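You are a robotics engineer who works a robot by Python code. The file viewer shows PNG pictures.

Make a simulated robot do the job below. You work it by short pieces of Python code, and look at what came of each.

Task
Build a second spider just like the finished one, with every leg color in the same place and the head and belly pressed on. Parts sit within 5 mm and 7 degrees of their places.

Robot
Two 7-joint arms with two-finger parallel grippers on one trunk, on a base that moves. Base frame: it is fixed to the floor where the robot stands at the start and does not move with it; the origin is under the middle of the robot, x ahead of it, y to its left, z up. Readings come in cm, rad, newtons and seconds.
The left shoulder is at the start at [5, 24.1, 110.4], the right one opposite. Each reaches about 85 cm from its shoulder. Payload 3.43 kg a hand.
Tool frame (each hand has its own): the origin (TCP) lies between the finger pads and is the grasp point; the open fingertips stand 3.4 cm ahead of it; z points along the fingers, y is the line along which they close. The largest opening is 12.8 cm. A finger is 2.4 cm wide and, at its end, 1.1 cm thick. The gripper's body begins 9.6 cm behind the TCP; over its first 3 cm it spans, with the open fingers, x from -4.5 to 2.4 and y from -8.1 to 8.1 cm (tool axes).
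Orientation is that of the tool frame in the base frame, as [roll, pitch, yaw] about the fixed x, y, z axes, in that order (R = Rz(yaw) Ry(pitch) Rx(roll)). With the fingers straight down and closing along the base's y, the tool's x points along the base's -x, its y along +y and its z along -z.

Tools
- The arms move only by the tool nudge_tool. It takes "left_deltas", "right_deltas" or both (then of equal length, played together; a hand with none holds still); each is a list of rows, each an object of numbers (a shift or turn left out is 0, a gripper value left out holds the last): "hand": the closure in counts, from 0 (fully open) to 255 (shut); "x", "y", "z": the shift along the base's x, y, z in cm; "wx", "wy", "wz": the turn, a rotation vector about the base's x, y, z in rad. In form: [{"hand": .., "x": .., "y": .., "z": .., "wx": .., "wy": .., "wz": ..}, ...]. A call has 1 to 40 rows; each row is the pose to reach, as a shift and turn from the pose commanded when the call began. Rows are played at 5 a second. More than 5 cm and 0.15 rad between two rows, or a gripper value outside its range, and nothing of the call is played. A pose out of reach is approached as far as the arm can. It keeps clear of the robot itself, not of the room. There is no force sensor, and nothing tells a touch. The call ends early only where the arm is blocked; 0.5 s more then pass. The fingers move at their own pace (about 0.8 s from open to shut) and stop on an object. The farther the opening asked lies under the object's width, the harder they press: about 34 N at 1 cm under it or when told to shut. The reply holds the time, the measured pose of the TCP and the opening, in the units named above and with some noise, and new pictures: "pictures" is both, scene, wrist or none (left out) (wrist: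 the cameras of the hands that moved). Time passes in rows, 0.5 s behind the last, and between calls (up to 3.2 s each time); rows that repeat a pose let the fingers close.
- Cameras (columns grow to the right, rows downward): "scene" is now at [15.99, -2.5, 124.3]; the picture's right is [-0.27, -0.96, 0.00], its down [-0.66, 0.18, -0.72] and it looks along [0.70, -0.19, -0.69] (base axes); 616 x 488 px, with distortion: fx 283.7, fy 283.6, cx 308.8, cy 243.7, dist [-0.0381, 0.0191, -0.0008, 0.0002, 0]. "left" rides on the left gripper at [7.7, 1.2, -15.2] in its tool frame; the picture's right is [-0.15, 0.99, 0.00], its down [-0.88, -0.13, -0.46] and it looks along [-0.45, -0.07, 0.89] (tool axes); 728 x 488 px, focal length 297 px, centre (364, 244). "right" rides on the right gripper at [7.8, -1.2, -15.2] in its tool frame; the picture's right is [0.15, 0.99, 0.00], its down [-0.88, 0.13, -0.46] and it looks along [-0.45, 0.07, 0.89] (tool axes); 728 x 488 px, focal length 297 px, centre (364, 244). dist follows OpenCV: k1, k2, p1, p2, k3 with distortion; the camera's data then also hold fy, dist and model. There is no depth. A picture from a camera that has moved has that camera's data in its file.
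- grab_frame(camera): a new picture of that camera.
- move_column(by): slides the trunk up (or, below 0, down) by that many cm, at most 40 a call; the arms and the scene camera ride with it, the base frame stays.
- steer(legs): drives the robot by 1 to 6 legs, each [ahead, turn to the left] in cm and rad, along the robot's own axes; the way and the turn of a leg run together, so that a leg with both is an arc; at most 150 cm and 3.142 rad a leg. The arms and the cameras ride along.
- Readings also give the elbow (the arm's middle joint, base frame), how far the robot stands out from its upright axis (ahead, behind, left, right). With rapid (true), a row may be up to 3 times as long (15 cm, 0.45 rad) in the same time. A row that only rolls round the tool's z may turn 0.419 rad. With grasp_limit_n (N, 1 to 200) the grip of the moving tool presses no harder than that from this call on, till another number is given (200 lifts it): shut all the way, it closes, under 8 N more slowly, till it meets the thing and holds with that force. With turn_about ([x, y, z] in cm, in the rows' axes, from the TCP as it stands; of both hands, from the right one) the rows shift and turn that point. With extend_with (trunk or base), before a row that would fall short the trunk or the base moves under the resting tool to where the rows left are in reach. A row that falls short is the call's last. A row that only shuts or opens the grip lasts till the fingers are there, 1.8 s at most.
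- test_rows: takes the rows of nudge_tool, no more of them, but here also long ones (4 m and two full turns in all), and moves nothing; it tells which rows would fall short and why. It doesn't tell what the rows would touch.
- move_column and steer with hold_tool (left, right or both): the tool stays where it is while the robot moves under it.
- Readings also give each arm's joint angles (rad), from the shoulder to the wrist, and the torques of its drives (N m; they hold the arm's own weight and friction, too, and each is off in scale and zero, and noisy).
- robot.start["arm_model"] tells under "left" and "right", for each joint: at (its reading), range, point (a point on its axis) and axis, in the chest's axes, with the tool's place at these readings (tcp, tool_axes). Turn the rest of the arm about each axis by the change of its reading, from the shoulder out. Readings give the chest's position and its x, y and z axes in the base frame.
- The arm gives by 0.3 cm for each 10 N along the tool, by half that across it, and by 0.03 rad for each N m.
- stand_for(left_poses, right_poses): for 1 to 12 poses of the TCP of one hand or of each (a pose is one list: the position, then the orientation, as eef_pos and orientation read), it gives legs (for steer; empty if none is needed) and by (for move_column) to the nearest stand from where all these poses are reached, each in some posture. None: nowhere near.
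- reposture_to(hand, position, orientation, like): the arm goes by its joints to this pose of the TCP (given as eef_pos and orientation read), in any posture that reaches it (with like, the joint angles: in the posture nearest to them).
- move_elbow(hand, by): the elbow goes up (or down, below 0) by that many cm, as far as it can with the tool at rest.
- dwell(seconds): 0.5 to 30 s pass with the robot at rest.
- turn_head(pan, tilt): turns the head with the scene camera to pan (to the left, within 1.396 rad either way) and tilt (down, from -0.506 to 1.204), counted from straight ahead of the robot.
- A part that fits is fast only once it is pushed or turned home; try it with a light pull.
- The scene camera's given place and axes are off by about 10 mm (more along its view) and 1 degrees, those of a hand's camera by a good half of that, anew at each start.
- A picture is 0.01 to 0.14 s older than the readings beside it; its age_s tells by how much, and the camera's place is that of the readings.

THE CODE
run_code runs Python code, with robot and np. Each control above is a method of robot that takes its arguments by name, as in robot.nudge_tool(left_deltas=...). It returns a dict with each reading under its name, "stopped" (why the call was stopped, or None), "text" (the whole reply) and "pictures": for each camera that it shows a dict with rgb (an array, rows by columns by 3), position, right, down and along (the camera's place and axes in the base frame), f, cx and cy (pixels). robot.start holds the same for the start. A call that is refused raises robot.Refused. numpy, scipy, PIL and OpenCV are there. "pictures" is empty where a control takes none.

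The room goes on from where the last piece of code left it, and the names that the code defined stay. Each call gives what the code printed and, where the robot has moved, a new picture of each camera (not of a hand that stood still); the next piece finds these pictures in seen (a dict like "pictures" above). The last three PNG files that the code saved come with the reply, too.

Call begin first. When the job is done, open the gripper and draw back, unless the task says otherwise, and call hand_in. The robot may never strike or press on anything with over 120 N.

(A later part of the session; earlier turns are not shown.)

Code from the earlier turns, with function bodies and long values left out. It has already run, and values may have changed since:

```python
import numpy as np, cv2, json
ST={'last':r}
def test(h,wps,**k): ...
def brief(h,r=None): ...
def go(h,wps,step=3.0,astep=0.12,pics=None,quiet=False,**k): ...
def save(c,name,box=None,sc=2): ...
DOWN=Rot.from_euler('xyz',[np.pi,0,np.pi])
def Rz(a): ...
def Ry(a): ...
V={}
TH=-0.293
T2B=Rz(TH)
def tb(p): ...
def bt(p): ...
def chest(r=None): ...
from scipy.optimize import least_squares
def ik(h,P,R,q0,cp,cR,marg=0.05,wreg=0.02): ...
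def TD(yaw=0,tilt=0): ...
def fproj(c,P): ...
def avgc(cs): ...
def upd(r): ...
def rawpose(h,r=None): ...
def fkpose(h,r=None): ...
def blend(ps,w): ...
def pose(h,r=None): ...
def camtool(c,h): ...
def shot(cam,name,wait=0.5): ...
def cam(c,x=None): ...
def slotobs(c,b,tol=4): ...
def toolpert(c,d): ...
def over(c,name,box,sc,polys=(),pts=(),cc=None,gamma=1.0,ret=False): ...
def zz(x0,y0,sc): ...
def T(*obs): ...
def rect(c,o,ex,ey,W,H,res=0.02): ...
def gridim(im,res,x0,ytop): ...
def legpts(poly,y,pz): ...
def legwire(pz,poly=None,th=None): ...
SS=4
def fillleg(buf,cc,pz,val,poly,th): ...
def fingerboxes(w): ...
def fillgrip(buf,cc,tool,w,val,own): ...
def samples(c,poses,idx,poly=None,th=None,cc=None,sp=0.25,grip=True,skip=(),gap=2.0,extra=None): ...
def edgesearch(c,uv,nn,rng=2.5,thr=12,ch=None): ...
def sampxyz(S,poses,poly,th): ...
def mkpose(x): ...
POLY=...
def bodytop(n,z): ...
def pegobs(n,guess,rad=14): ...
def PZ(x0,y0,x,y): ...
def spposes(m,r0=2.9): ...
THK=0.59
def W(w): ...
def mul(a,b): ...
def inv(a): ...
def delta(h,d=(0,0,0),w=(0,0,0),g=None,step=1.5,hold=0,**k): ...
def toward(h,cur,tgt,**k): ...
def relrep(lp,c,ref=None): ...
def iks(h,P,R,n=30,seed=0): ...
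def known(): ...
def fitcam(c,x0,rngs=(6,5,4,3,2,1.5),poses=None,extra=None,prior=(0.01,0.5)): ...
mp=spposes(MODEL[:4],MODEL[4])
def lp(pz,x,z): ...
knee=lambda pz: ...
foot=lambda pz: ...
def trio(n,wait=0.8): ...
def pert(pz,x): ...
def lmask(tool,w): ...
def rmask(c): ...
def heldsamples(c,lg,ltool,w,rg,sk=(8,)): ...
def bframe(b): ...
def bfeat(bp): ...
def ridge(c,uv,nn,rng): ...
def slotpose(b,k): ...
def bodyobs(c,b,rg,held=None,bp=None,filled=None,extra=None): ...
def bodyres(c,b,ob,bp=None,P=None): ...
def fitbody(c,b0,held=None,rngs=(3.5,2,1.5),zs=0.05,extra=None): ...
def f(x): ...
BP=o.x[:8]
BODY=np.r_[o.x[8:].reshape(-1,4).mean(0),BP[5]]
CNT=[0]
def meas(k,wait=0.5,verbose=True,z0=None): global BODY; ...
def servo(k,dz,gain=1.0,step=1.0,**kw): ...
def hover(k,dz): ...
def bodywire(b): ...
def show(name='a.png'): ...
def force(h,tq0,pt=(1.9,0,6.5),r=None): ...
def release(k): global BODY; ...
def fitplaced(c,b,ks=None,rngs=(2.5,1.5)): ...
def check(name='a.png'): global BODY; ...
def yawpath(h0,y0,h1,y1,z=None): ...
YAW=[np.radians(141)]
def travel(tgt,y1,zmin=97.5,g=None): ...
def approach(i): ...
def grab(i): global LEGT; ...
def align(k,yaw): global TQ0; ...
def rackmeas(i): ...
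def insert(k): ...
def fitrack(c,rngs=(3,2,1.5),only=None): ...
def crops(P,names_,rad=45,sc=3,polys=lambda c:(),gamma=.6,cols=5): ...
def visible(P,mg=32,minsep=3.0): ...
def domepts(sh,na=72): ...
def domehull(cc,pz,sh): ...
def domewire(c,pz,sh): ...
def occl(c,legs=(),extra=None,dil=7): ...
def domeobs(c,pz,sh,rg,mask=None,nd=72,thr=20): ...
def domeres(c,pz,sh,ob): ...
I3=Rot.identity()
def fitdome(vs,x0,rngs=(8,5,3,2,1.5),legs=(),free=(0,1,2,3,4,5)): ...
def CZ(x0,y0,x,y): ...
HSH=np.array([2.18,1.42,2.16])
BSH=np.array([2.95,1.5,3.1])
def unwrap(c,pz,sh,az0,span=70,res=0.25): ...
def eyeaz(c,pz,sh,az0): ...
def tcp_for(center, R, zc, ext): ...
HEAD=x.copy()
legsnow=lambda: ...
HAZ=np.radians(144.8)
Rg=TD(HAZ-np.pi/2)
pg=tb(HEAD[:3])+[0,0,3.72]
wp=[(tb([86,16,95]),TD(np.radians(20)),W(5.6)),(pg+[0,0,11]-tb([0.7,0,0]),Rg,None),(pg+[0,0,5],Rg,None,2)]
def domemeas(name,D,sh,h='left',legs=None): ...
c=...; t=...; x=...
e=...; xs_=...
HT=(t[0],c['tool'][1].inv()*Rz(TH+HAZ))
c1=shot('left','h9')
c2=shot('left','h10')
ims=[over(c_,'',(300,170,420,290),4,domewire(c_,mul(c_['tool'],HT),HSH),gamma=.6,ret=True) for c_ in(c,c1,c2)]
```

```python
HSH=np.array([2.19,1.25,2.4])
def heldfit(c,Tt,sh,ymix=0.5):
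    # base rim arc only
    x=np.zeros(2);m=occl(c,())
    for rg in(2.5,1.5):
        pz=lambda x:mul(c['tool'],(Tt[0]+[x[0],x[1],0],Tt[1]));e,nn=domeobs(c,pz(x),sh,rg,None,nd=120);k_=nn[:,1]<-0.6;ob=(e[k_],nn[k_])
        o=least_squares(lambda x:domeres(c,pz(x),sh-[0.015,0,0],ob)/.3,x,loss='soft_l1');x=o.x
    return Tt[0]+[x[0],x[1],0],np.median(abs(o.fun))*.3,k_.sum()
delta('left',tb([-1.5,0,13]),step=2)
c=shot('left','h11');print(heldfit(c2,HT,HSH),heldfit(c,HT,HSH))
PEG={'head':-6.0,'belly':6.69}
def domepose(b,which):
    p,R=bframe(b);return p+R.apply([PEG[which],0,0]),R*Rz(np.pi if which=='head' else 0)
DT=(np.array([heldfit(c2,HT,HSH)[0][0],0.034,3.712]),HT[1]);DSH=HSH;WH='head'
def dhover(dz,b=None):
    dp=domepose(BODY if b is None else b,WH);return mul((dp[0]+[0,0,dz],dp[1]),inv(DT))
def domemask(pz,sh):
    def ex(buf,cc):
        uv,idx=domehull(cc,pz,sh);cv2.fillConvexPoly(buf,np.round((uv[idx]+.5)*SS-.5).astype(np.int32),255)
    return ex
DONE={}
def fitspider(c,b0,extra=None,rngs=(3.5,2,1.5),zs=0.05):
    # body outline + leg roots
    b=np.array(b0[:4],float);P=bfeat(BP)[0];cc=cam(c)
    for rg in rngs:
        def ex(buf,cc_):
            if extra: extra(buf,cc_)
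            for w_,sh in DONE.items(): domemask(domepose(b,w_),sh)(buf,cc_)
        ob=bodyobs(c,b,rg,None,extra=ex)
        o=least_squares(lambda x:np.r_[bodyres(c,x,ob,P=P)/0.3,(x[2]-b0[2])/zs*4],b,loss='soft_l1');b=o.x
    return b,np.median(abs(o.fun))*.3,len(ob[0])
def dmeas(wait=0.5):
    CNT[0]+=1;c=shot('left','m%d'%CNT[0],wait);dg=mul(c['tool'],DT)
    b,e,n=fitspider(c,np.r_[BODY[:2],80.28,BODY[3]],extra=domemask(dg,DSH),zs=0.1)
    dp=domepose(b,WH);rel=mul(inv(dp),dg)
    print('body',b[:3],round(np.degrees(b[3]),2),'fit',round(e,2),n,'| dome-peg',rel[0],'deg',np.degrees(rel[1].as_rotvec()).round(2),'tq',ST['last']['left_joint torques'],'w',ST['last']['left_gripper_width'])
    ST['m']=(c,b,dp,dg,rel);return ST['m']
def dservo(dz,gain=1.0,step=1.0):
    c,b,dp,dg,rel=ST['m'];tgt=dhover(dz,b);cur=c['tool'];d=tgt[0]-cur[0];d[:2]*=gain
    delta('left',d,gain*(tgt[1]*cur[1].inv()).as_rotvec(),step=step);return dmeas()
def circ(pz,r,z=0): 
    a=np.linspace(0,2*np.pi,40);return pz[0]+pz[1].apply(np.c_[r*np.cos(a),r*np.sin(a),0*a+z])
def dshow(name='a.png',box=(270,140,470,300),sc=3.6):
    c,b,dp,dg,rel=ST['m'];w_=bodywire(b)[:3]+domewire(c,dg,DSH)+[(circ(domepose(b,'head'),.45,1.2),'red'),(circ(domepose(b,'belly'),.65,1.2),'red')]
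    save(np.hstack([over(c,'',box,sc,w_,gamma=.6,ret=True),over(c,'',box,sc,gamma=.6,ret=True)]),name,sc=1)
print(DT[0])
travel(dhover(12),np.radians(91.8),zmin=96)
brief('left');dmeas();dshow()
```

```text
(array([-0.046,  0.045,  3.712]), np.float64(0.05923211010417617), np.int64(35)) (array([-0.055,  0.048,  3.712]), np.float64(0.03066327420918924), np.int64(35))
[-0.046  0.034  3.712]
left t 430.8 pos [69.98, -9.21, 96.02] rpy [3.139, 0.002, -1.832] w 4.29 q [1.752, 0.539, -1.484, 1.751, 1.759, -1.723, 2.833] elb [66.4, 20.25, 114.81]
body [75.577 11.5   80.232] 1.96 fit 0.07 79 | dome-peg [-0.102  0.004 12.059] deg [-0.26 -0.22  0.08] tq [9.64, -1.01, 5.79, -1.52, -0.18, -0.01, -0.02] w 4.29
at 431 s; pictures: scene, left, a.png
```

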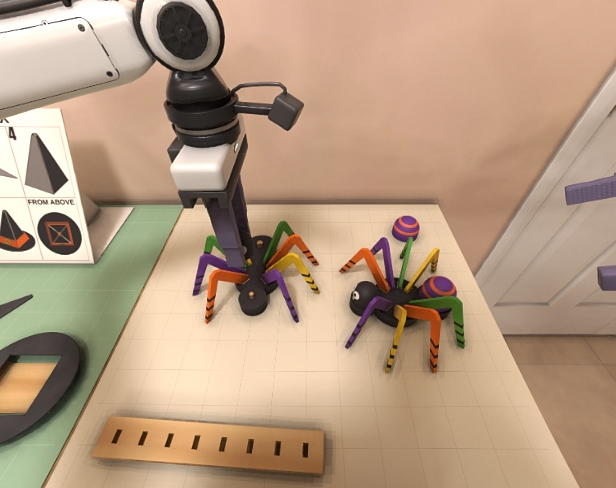

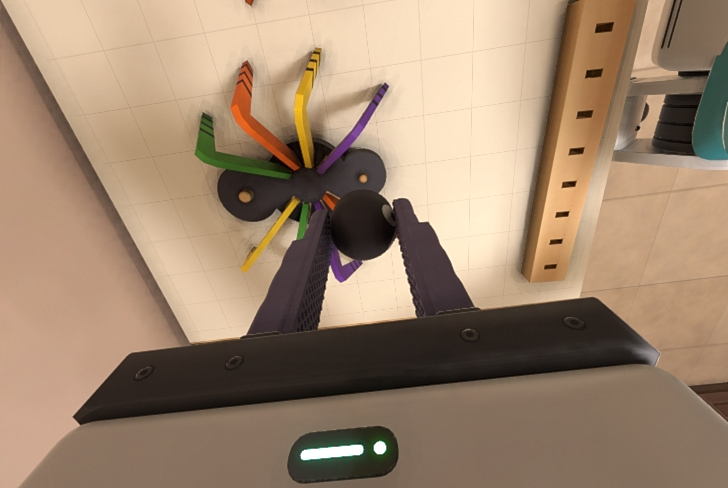

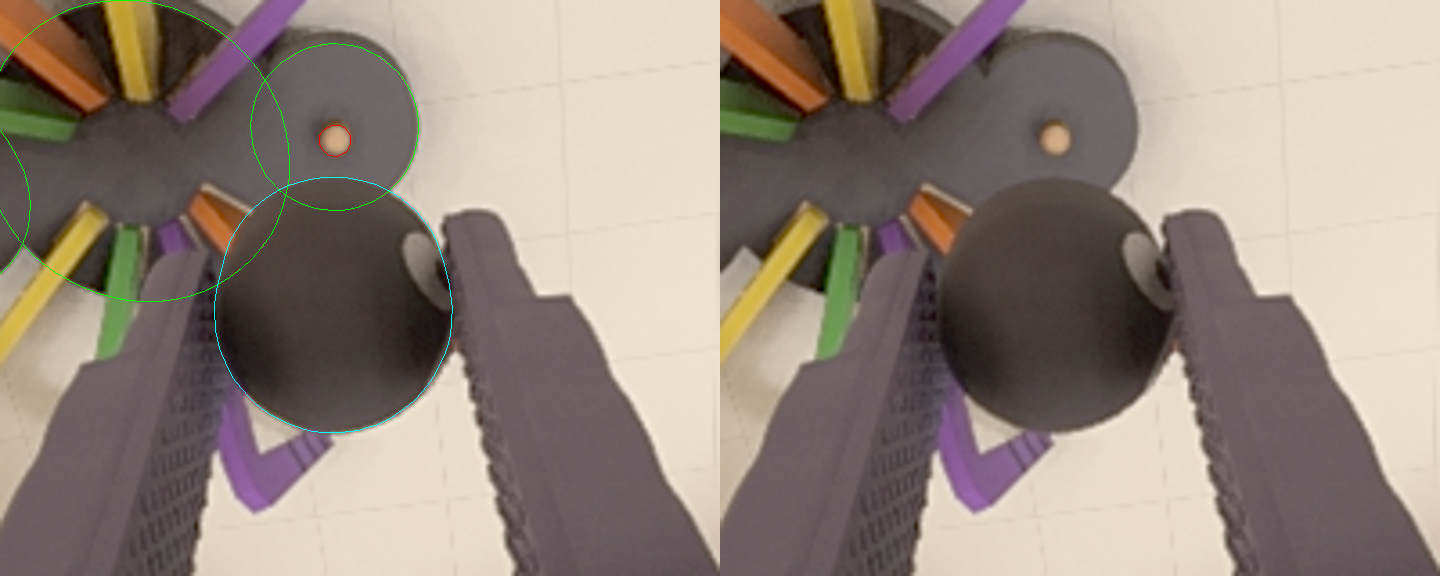

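```python
LEGX={j:np.zeros(6) for j in range(8)}
def legsof(b,LX=None): 
    LX=LX or LEGX;return [pert(slotpose(b,j),LX[j]) for j in range(8)]
PEGR={'head':0.45,'belly':0.65};PEGH=1.19
def pegobs(c,b,rg,mask):
    cc=cam(c);p,R=bframe(b);out=[]
    for w_ in PEG:
        if w_ in DONE: continue
        a=np.linspace(0,2*np.pi,24,endpoint=False);n=np.c_[np.cos(a),np.sin(a),0*a];Pl=n*PEGR[w_]+[PEG[w_],0,PEGH];Pw=p+R.apply(Pl);Nw=R.apply(n)
        uv=fproj(cc,Pw);tg=fproj(cc,Pw+0.02*np.cross([0,0,1],Nw))-uv;tg/=np.linalg.norm(tg,axis=1)[:,None];nn=np.c_[tg[:,1],-tg[:,0]];nn*=np.sign(((fproj(cc,Pw+0.02*Nw)-uv)*nn).sum(1))[:,None]
        q=np.round(uv).astype(int);ok=(q[:,0]>4)&(q[:,0]<723)&(q[:,1]>4)&(q[:,1]<483);ok[ok]&=~mask[q[ok,1],q[ok,0]];ok&=((cc['position']-Pw)*Nw).sum(1)<2
        e,o_=edgesearch(c,uv,nn,min(rg,2.5),thr=15);ok&=o_;out+=[np.c_[Pl,e,nn][ok]]
    return np.vstack(out) if out else np.zeros((0,7))
def spobs(c,b,rg,extra=None,LX=None):
    def ex(buf,cc_):
        if extra: extra(buf,cc_)
        for w_,sh in DONE.items(): domemask(domepose(b,w_),sh)(buf,cc_)
    L=legsof(b,LX);ob=bodyobs(c,b,rg,None,extra=ex);pg_=pegobs(c,b,rg,occl(c,L,ex,5))
    S=samples(c,L,range(8),skip=(8,0),gap=1.5,extra=ex);e,ok=edgesearch(c,S[:,6:8],S[:,8:10],rng=rg,thr=15)
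    return ob,pg_,S[ok],e[ok]
BF=bfeat(BP)[0]
def spres(c,b,O,LX=None,wl=0.6):
    ob,pg_,S,e=O;cc=cam(c);p,R=bframe(b)
    r=[bodyres(c,b,ob,P=BF)/0.3 if len(ob[0]) else [],((fproj(cc,sampxyz(S,legsof(b,LX),POLY,THK))-e)*S[:,8:10]).sum(1)/wl]
    if len(pg_): r.append(((fproj(cc,p+R.apply(pg_[:,:3]))-pg_[:,3:5])*pg_[:,5:7]).sum(1)/0.2)
    return np.concatenate(r)
def fitspider(c,b0,extra=None,rngs=(3.5,2,1.5),zs=0.05):
    b=np.array(b0[:4],float)
    for rg in rngs:
        O=spobs(c,b,rg,extra);o=least_squares(lambda x:np.r_[spres(c,x,O),(x[2]-b0[2])/zs*4],b,loss='soft_l1');b=o.x
    return b,np.median(abs(o.fun))*.5,len(o.fun)
def learnlegs(items):
    global LEGX
    bs=[fitspider(c,np.r_[BODY[:2],80.28,BODY[3]],ex)[0] for c,ex in items];X=np.array([LEGX[j] for j in range(8)])
    for rg in(2.5,1.5):
        Os=[spobs(c,b,rg,ex,dict(enumerate(X))) for (c,ex),b in zip(items,bs)]
        def f(x):
            X_=x[:48].reshape(8,6);B_=x[48:].reshape(-1,4)
            return np.concatenate([spres(c,b,O,dict(enumerate(X_)),wl=.5) for (c,ex),b,O in zip(items,B_,Os)]+[(X_/[.04,.03,.03,.02,.01,.03]).ravel()*2,(B_[:,2]-80.28)/.05*4])
        o=least_squares(f,np.r_[X.ravel(),np.ravel(bs)],loss='soft_l1',x_scale='jac',max_nfev=10);X=o.x[:48].reshape(8,6);bs=list(o.x[48:].reshape(-1,4))
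    LEGX=dict(enumerate(X));print(np.c_[X[:,:3],np.degrees(X[:,3:])].round(2));print(np.array(bs)*[1,1,1,57.3],np.median(abs(o.fun))*.5);return bs
items=[(ST['m'][0],domemask(ST['m'][3],DSH))]
dservo(8.5,step=1.5);items.append((ST['m'][0],domemask(ST['m'][3],DSH)))
items+=[(V[n],None) for n in('h4','h5','h6')]
bs=learnlegs(items)
dmeas();dshow()
```

```text
body [75.56  11.399 80.318] 2.07 fit 0.26 726 | dome-peg [-0.14  -0.079  8.533] deg [ 0.28  0.2  -0.04] tq [9.69, 0.19, 5.78, -1.3, -0.13, -0.04, 0.08] w 4.29
[[-0.02  0.02  0.01  0.13  0.09 -0.24]
 [ 0.01 -0.04  0.   -0.05 -0.07  0.36]
 [-0.01  0.02 -0.    0.05 -0.08  1.05]
 [ 0.   -0.01 -0.    0.06 -0.07  0.71]
 [-0.03 -0.03 -0.    0.1  -0.09  0.36]
 [-0.01 -0.03 -0.01  0.06 -0.06  0.54]
 [ 0.01  0.03  0.01 -0.   -0.04  0.02]
 [ 0.01  0.01  0.   -0.   -0.11 -1.24]]
[[75.559 11.476 80.236  1.993]
 [75.575 11.417 80.29   1.969]
 [75.609 11.397 80.272  1.909]
 [75.61  11.483 80.23   1.927]
 [75.6   11.528 80.218  1.954]] 0.15745840329954575
body [75.571 11.412 80.285] 1.96 fit 0.15 737 | dome-peg [-0.132 -0.056  8.57 ] deg [0.28 0.2  0.08] tq [9.77, -0.24, 5.86, -1.19, -0.12, 0.02, 0.07] w 4.29
at 433 s; pictures: scene, left, a.png
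```

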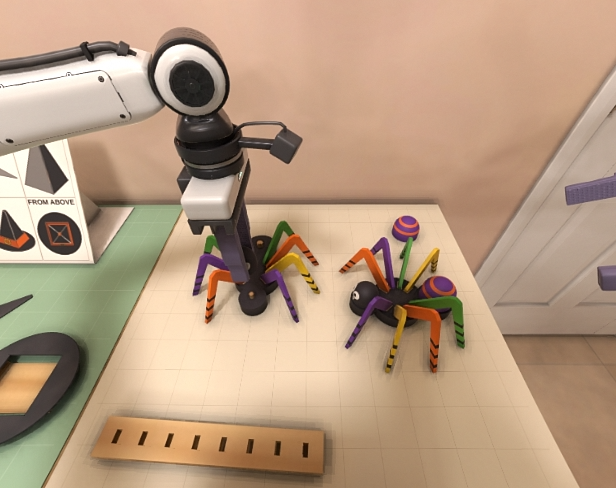

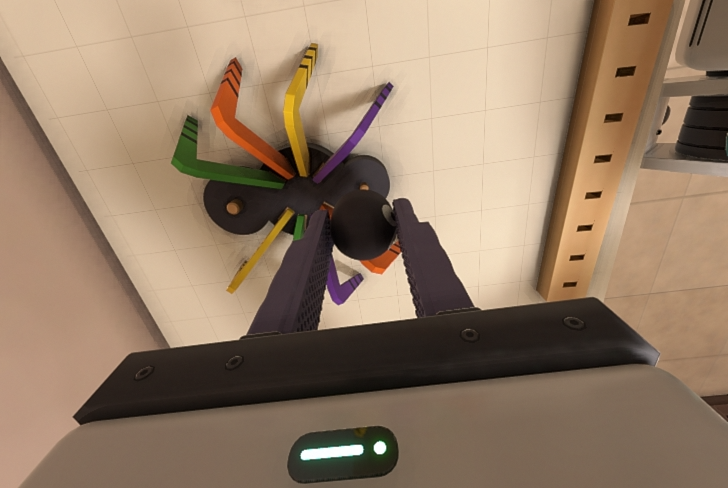

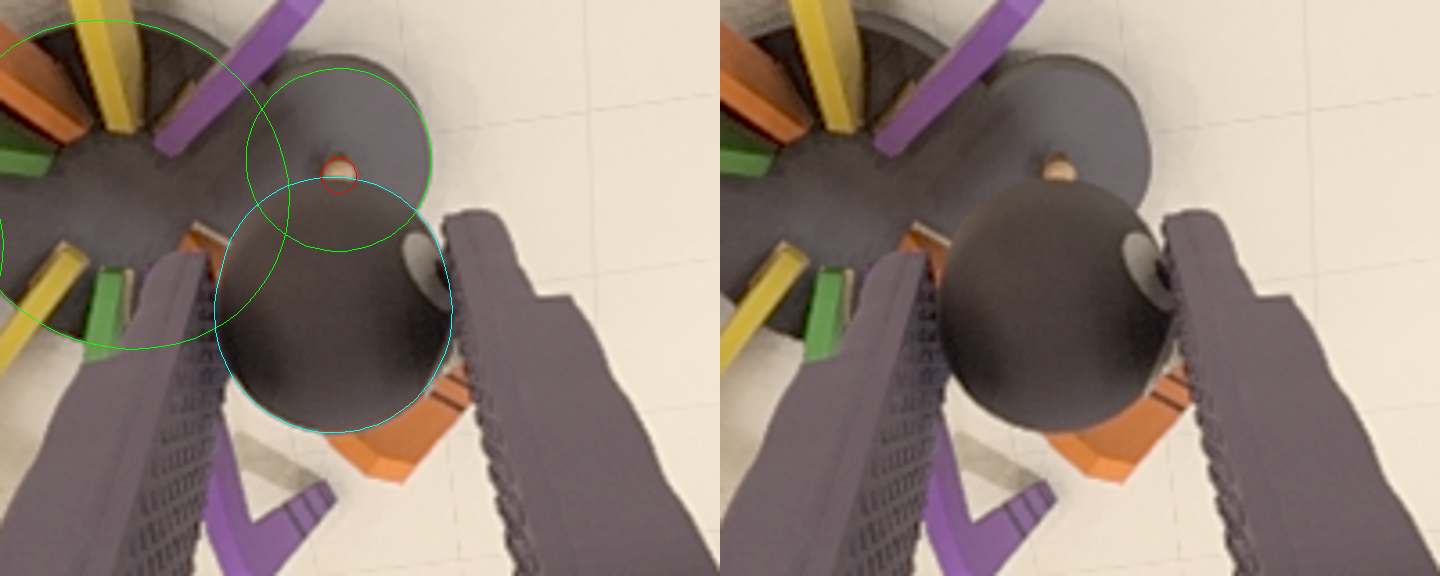

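```python
b=ST['m'][1];BODY=np.r_[b[:2],80.28,b[3],BP[5]]
dservo(5.0,step=1.2);dservo(3.2,gain=.8);dservo(2.2,gain=.8);tq=[ST['last']['left_joint torques']]
for dz in(1.7,1.55,1.5,1.5,1.5):
    dservo(dz,gain=.65);tq.append(ST['last']['left_joint torques']);rel=ST['m'][4]
    if abs(rel[0][:2]).max()<0.05 and rel[0][2]<1.7: break
TQ0=np.mean(tq,0);dshow()
cs=shot('scene','tmp',0);save(cs,'b.png',(190,220,330,340),7)
```

```text
body [75.537 11.422 80.265] 1.93 fit 0.15 856 | dome-peg [-0.019 -0.121  5.044] deg [-0.27 -0.36  0.08] tq [9.97, -0.19, 5.83, -0.4, -0.19, -0.05, 0.09] w 4.29
body [75.539 11.421 80.238] 1.95 fit 0.15 917 | dome-peg [0.091 0.052 3.198] deg [0.24 0.15 0.04] tq [9.7, -0.21, 5.84, -0.48, -0.15, -0.02, 0.06] w 4.29
body [75.498 11.374 80.228] 1.9 fit 0.17 950 | dome-peg [0.074 0.048 2.191] deg [0.26 0.2  0.04] tq [9.79, 0.36, 5.93, -0.37, -0.14, -0.04, 0.06] w 4.29
body [75.544 11.407 80.268] 1.93 fit 0.17 949 | dome-peg [-0.107  0.05   1.641] deg [-0.17  0.22 -0.44] tq [9.46, -0.66, 5.92, -0.19, -0.18, 0.0, 0.07] w 4.29
body [75.561 11.444 80.287] 1.94 fit 0.16 969 | dome-peg [0.001 0.054 1.636] deg [-0.24 -0.29  0.07] tq [9.69, -0.38, 5.82, -0.16, -0.12, 0.0, 0.05] w 4.29
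body [75.542 11.429 80.262] 1.99 fit 0.17 969 | dome-peg [-0.085 -0.017  1.501] deg [0.02 0.04 0.03] tq [9.67, -0.63, 5.87, -0.27, -0.14, 0.0, 0.07] w 4.29
body [75.548 11.466 80.203] 1.92 fit 0.18 965 | dome-peg [ 0.017 -0.02   1.49 ] deg [0.03 0.04 0.04] tq [9.52, -0.02, 5.96, -0.42, -0.14, -0.01, 0.06] w 4.29
at 441 s; pictures: scene, left, a.png, b.png
```

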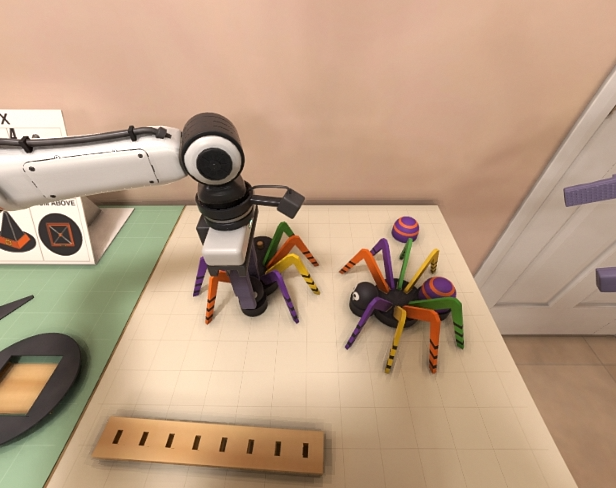

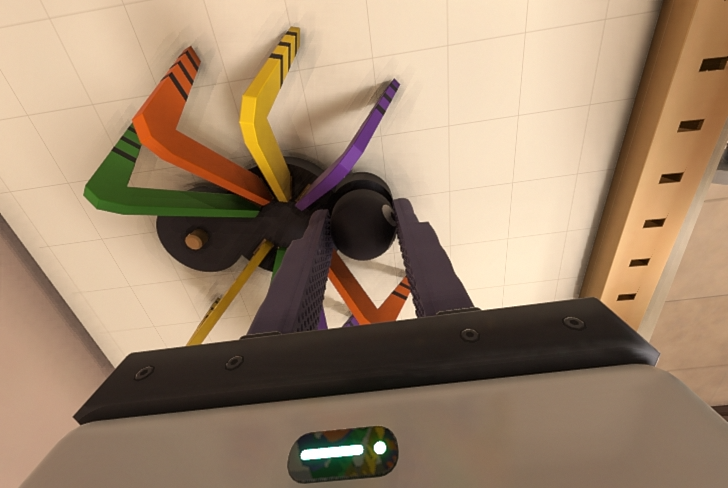

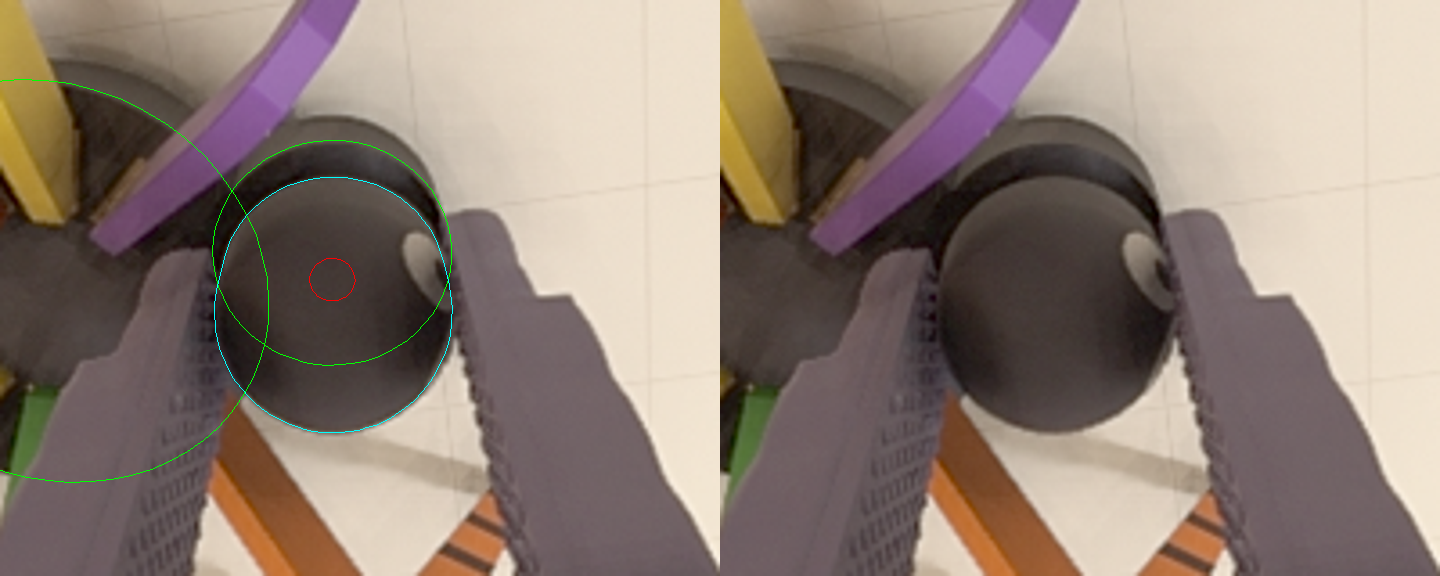

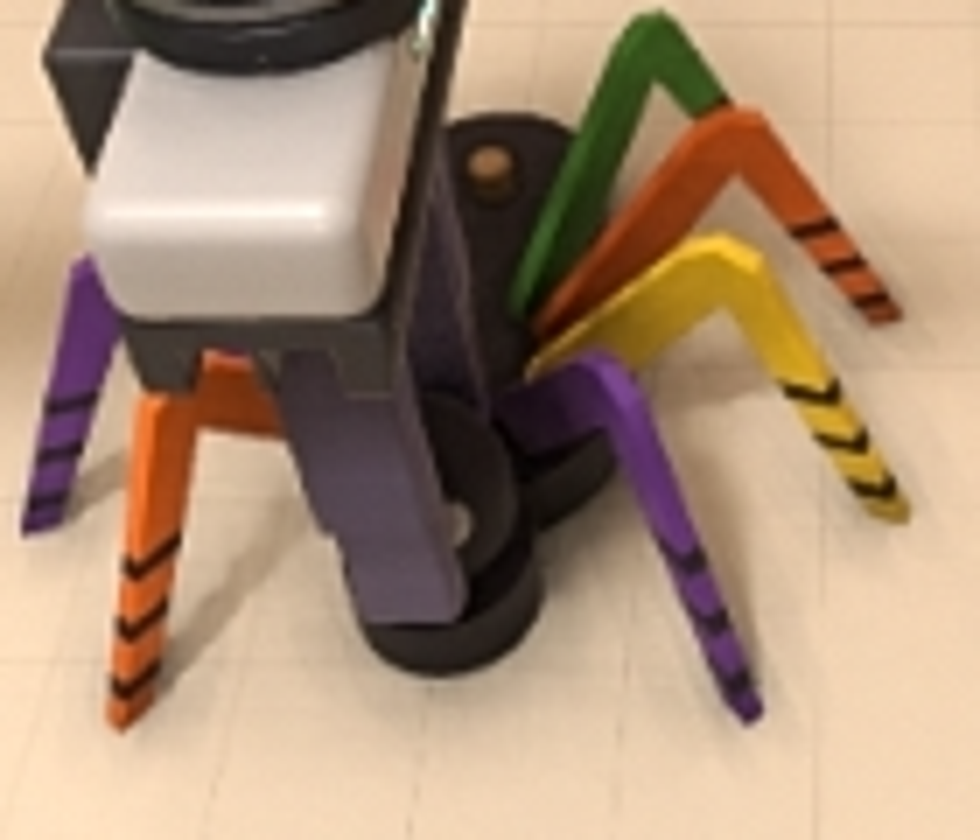

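```python
cmd=ST['m'][4][0][2]
def dstep(dz,d=(0,0,0)):
    global cmd
    delta('left',np.array(d)+[0,0,-dz],step=0.2);cmd-=dz;dmeas();F=force('left',TQ0,pt=(0,0,3.5));print('   cmd',round(cmd,2),'F',F);return F
for dz in(0.45,0.3,0.3,0.25,0.2):
    F=dstep(dz)
    if F[2]>4: break
dshow()
```

```text
body [75.51  11.472 80.273] 2.03 fit 0.17 982 | dome-peg [ 0.009 -0.02   0.933] deg [0.08 0.04 0.03] tq [9.65, -0.36, 5.77, -0.18, -0.06, -0.06, 0.05] w 4.29
   cmd 1.04 F [ 0.4 -0.1 -0. ]
body [75.533 11.424 80.242] 1.91 fit 0.17 991 | dome-peg [ 0.007 -0.02   0.733] deg [0.03 0.   0.03] tq [9.72, -0.37, 5.77, -0.19, -0.15, 0.01, 0.06] w 4.29
   cmd 0.74 F [-0.   0.1  0.2]
body [75.512 11.429 80.26 ] 1.92 fit 0.18 994 | dome-peg [-0.001 -0.014  0.351] deg [0.1  0.02 0.02] tq [9.78, 0.03, 5.98, -0.15, -0.15, -0.04, 0.05] w 4.29
   cmd 0.44 F [ 0.1 -0.2 -0.4]
body [75.536 11.431 80.204] 1.92 fit 0.17 1008 | dome-peg [-0.015 -0.079  0.101] deg [0.07 0.01 0.04] tq [9.72, -0.67, 5.91, -0.09, -0.15, 0.01, 0.05] w 4.29
   cmd 0.19 F [ 0.1  0.2 -0.1]
body [75.542 11.476 80.207] 1.99 fit 0.18 1003 | dome-peg [-0.041 -0.038  0.05 ] deg [0.04 0.03 0.03] tq [8.36, -0.36, 4.94, -0.1, -0.23, 0.34, 0.05] w 4.31
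   cmd -0.01 F [-0.6  1.1  4.1]
at 447 s; pictures: scene, left, a.png
```

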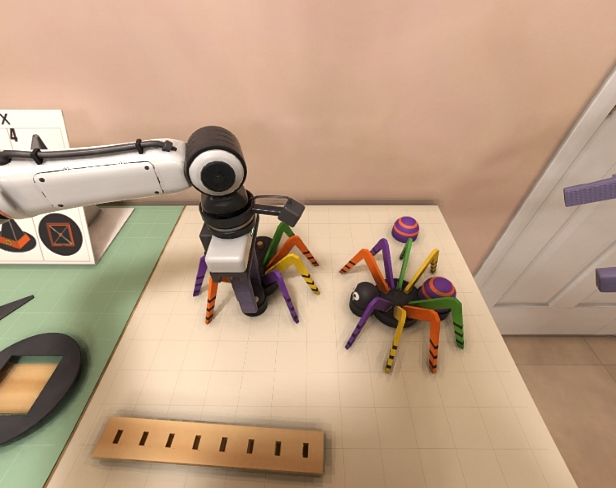

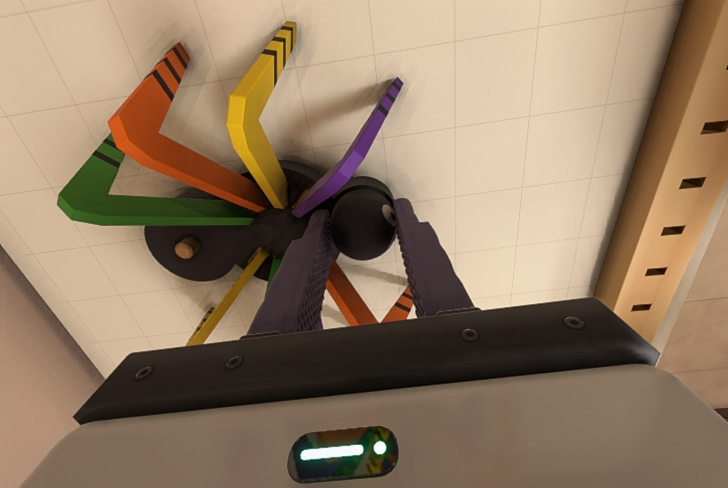

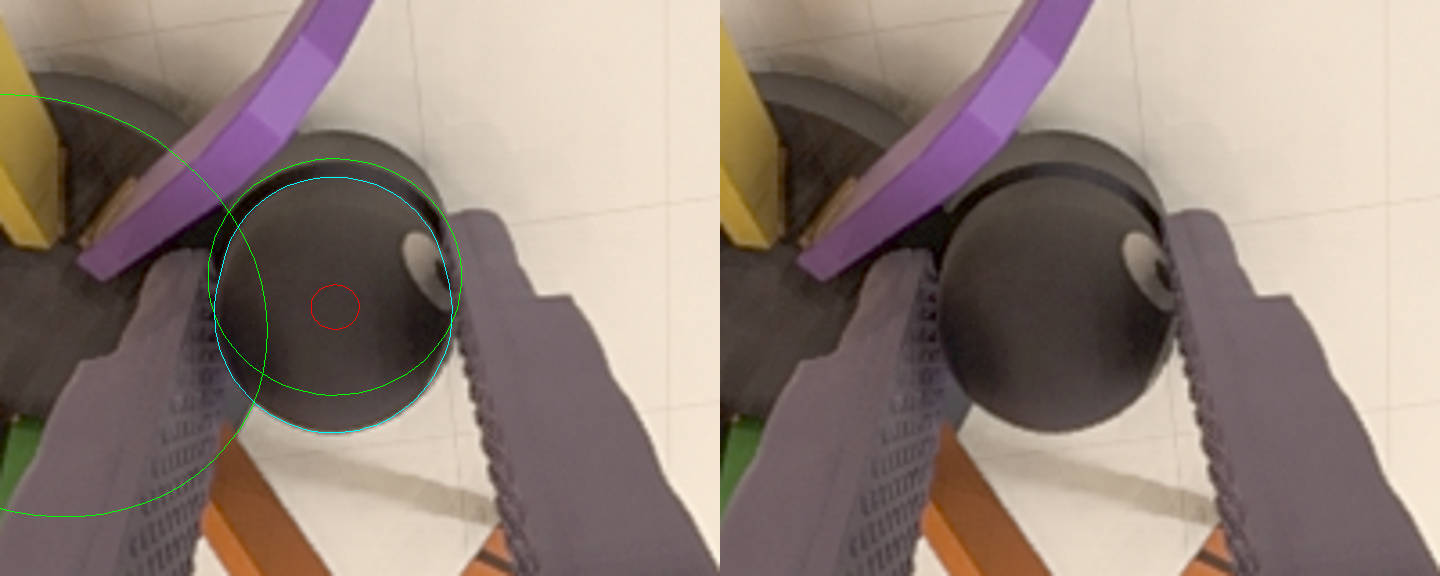

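```python
for dz in(0.2,0.2,0.2,0.2):
    F=dstep(dz);print('   held',heldfit(ST['m'][0],DT,DSH)[0])
dshow()
```

```text
body [75.526 11.464 80.215] 1.92 fit 0.18 1003 | dome-peg [-0.045 -0.039  0.046] deg [0.02 0.11 0.02] tq [8.02, -0.29, 4.48, 0.03, -0.27, 0.62, 0.08] w 4.29
   cmd -0.21 F [-1.1  1.9  6. ]
   held [-0.011  0.057  3.712]
body [75.53  11.512 80.195] 1.98 fit 0.18 1006 | dome-peg [-0.044 -0.038  0.051] deg [-0.    0.13  0.03] tq [6.42, -1.21, 3.02, -0.41, -0.5, 1.01, 0.12] w 4.29
   cmd -0.41 F [-2.3  3.2 11.7]
   held [-0.014  0.055  3.712]
body [75.534 11.448 80.21 ] 1.91 fit 0.18 1005 | dome-peg [-0.045 -0.036  0.046] deg [0.05 0.26 0.03] tq [5.59, -1.0, 2.54, 0.23, 0.01, 0.99, 0.1] w 4.29
   cmd -0.61 F [-0.6  3.6 12.6]
   held [-0.014  0.056  3.712]
body [75.555 11.466 80.218] 1.91 fit 0.18 1003 | dome-peg [-0.045 -0.034  0.046] deg [0.03 0.29 0.01] tq [4.44, -1.48, 1.55, -0.15, -0.04, 1.2, 0.09] w 4.29
   cmd -0.81 F [-1.1  4.3 16.2]
   held [-0.017  0.054  3.712]
at 451 s; pictures: scene, a.png
```

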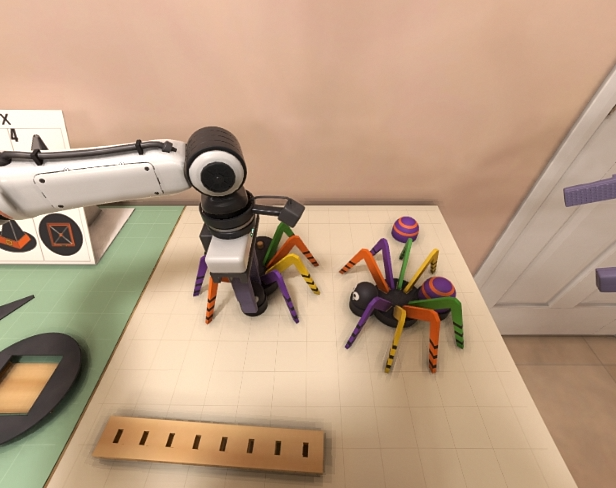

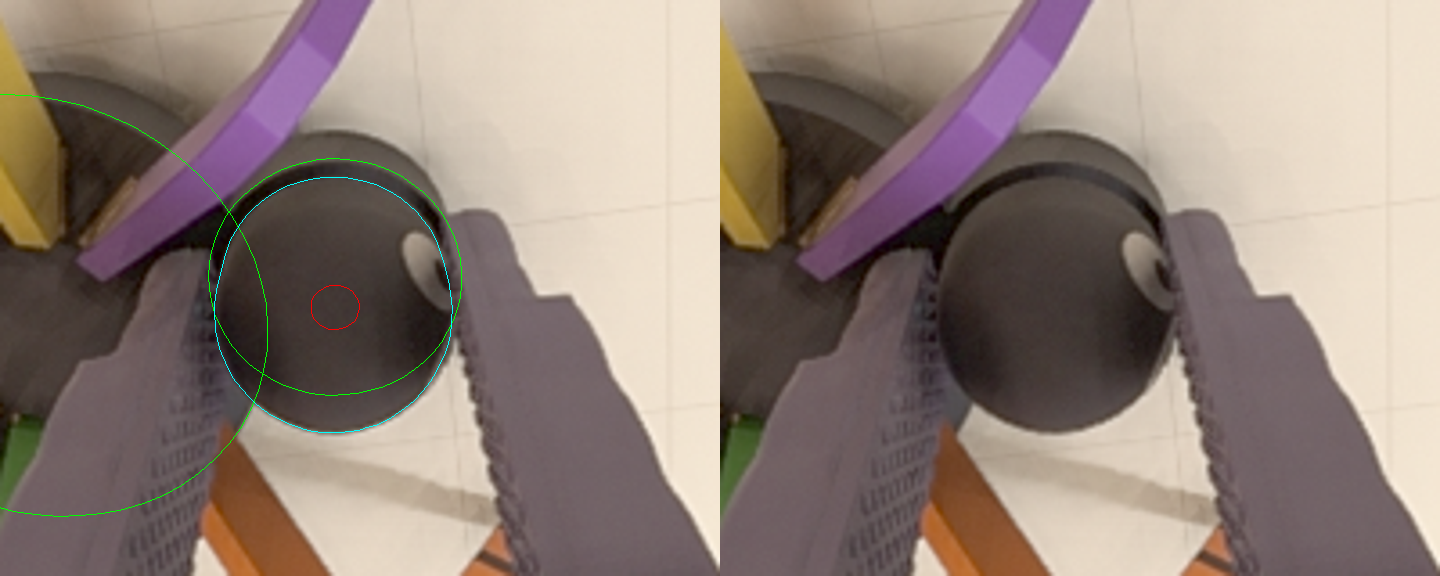

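```python
for dz in(-0.9,-0.15,-0.15):
    F=dstep(dz);print('   tool z',round(ST['m'][0]['tool'][0][2],2))
dshow()
```

```text
body [75.512 11.424 80.186] 1.82 fit 0.2 1004 | dome-peg [-0.044 -0.038  0.07 ] deg [0.04 0.04 0.02] tq [10.12, -0.62, 6.55, -0.38, -0.09, 0.0, 0.05] w 4.29
   cmd 0.09 F [ 0.1  0.2 -1.8]
   tool z 83.97
body [75.447 11.486 80.178] 2.05 fit 0.22 1005 | dome-peg [-0.027 -0.057  0.091] deg [ 0.05 -0.08 -0.1 ] tq [10.42, -0.67, 6.67, -0.43, -0.08, -0.11, 0.02] w 4.29
   cmd 0.24 F [ 0.3 -0.2 -2.6]
   tool z 83.98
body [75.509 11.506 80.244] 2.15 fit 0.3 995 | dome-peg [-0.01  -0.067  0.151] deg [ 0.   -0.29 -0.18] tq [10.61, -0.43, 6.9, -0.16, -0.41, 0.11, 0.08] w 4.29
   cmd 0.39 F [-0.9  0.2 -2.2]
   tool z 84.11
at 454 s; pictures: scene, a.png
```

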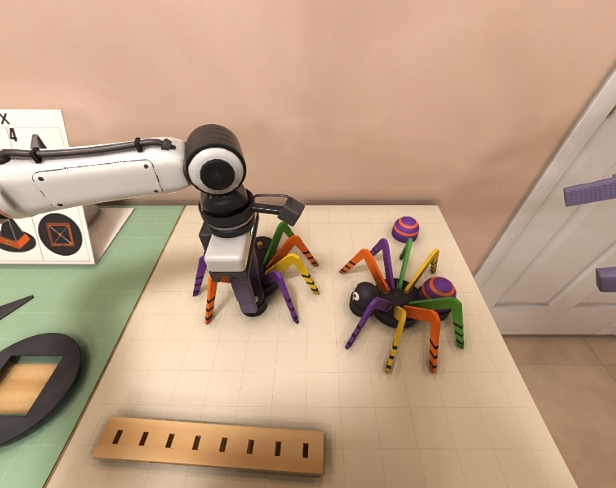

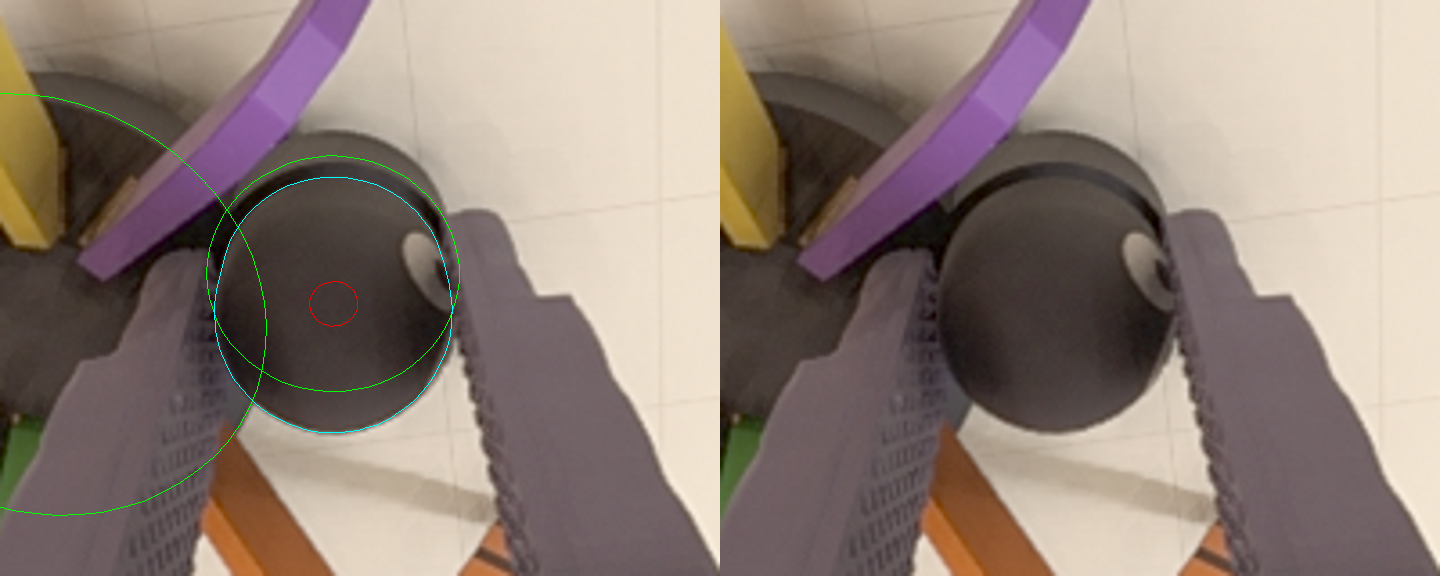

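```python
F=dstep(0.38)
b=ST['m'][1];BODY=np.r_[b[:2],80.28,b[3],BP[5]]
delta('left',g=W(4.8),hold=2);print(ST['last']['left_gripper_width'])
delta('left',(0,0,2.5),step=0.6);delta('left',(0,0,9),step=1.8)
DONE['head']=HSH
go('left',[(tb([66,11,97]),TD(np.radians(45)),W(8)),(tb([67,11,93]),TD(np.radians(0),-0.15),None)]);YAW[0]=0
c=shot('left','h12');bs=learnlegs([(c,None)]);b=bs[0];BODY=np.r_[b[:2],80.28,b[3],BP[5]]
dp=domepose(b,'head');x,e=fitdome(['h12'],np.r_[bt(dp[0]),HSH],rngs=(2,1.5),free=(0,1),legs=legsof(b));print('head offset',x[:3]-bt(dp[0]),e)
az,ar,I=eyeaz(c,(dp[0],bframe(b)[1]),HSH,180);print(az,az.mean());save(I,'b.png',sc=1)
over(c,'a.png',(240,90,490,310),4,domewire(c,dp,HSH),gamma=.6)
```

```text
body [75.431 11.466 80.157] 2.06 fit 0.2 1006 | dome-peg [-0.025 -0.045  0.055] deg [ 0.04  0.14 -0.08] tq [8.62, -0.41, 4.96, 0.74, 0.5, -0.1, 0.03] w 4.29
   cmd 0.01 F [2.4 0.4 1.5]
4.8
left t 462.4 pos [67.48, -8.76, 92.72] rpy [3.135, 0.152, 2.839] w 7.99 q [1.628, 0.599, -1.436, 2.023, 1.536, -1.682, 1.405] elb [66.37, 21.85, 112.2]
   err [ 0.118 -0.065 -0.205] [ 0.005 -0.003 -0.008]
[[-0.01 -0.01 -0.   -0.06  0.06 -0.29]
 [-0.01 -0.01  0.   -0.    0.   -0.09]
 [-0.01 -0.01  0.01 -0.    0.01  0.58]
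 [-0.   -0.    0.    0.02 -0.03  0.4 ]
 [-0.01  0.01  0.01  0.24 -0.01  0.47]
 [-0.    0.    0.    0.57  0.15  0.99]
 [-0.    0.02  0.01  0.37 -0.06  0.78]
 [ 0.    0.01  0.    0.04 -0.09 -0.85]]
[[75.368 11.462 80.266  1.907]] 0.11934683930765684
head offset [0.134 0.01  0.   ] 0.2838890037198212
[154.754 204.908] 179.83102266223028
at 463 s; pictures: scene, left, b.png, a.png
```

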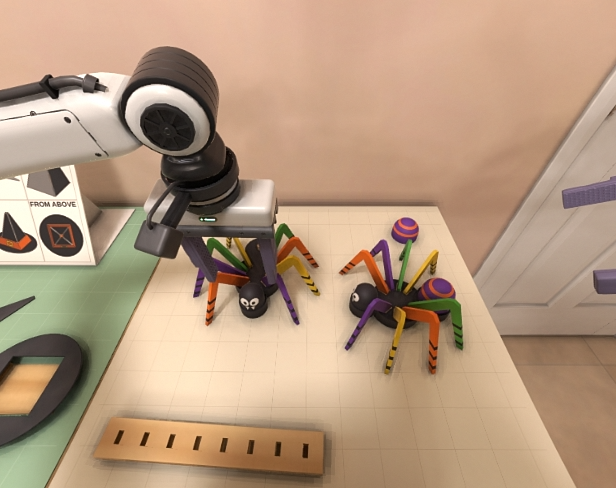

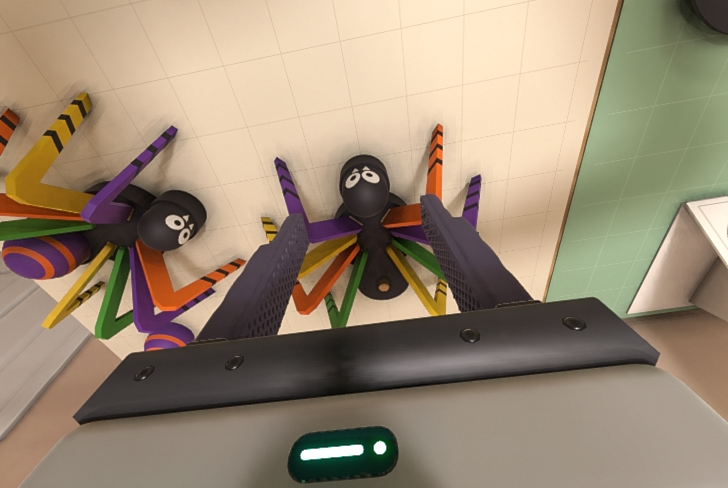

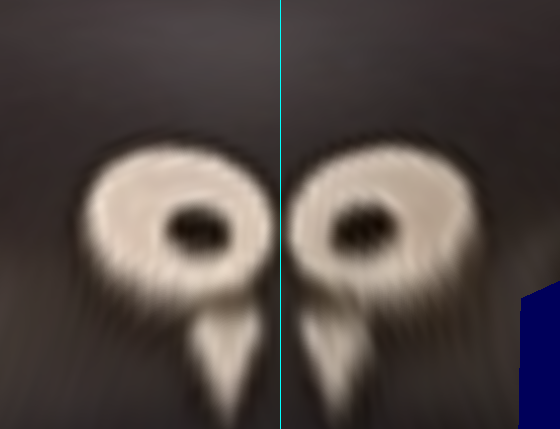

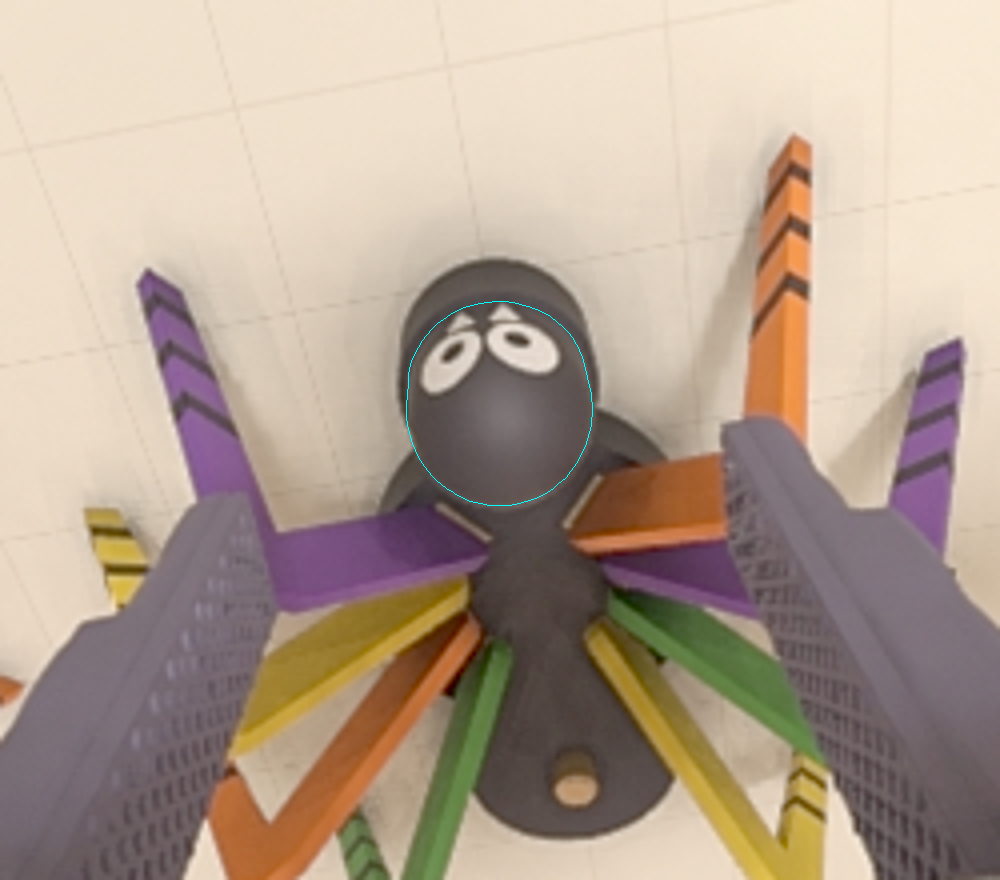

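```python
travel((tb([66,26,102]),TD(0)),0.0,zmin=99)
BELLY=np.r_[89.19,-20.33,77.93,BSH]
vs=[n for n in('h1','h5','h6','c7','o3l','o4l') ]
x,e=fitdome(vs,BELLY,rngs=(4,3,2,1.5),free=(0,1,3,4,5),legs=mp);print(x,e);BELLY=x
for yw in(0,180):
    Rb=Rz(TH)*Ry(-0.15)*Rz(np.radians(yw))*DOWN;pb=tcp_for(tb(BELLY[:3]),Rb,1.3,0.8);print(yw,bt(pb))
    for o_ in iks('right',pb,Rb,30)[:3]: print(round(o_[0],2),o_[1].round(2),o_[2].round(0))
    print(test('right',[(tb([70,-26,102]),Rb,None),(pb+[0,0,14]-tb([2,0,0]),Rb,None),(pb,Rb,None)]))
brief('right')
save(crops(tb(BELLY[:3]+[0,0,2]),vs,polys=lambda c:domewire(c,(tb(BELLY[:3]),I3),BELLY[3:]),cols=3),'a.png',sc=1.3)
```

```text
[ 89.298 -20.385  77.93    2.874   1.363   3.357] 0.41377862233092344
0 [ 88.91  -20.385  81.801]
0.65 [ 1.5   0.46 -1.61  1.06  1.46 -1.36  0.62] [ 60. -36. 108.]
0.54 [ 1.38  0.45 -1.37  1.06  1.28 -1.47  0.6 ] [ 59. -36. 105.]
0.48 [ 1.65  0.43 -1.91  1.06 -1.44  1.22 -2.52] [ 60. -35. 111.]
right hand would fall short: row 8, 9, 10, 11, 12, 13, 14, 15, 16, 17 (row 8: joint 2, 7 at its end (1 is at the shoulder); short by 1.0 cm and 0.157 rad; another posture of the arm reaches the last pose; with extend_with the robot looks for a place from which the rows are in reach)
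180 [ 88.91  -20.385  81.801]
0.74 [ 1.6   0.44 -1.81  1.06 -1.52  1.27  0.63] [ 60. -36. 110.]
0.7 [ 1.56  0.45 -1.73  1.06 -1.59  1.3   0.63] [ 60. -36. 109.]
0.63 [ 1.48  0.46 -1.56  1.06 -1.71  1.38  0.62] [ 60. -36. 107.]
every row is in reach
right t 465.2 pos [51.72, -48.76, 104.09] rpy [-3.135, 1.001, -2.204] w 12.82 q [1.133, 1.785, -0.979, 1.955, -0.543, 1.178, 1.991] elb [10.21, -60.4, 113.17]
at 465 s; pictures: scene, left, a.png
```

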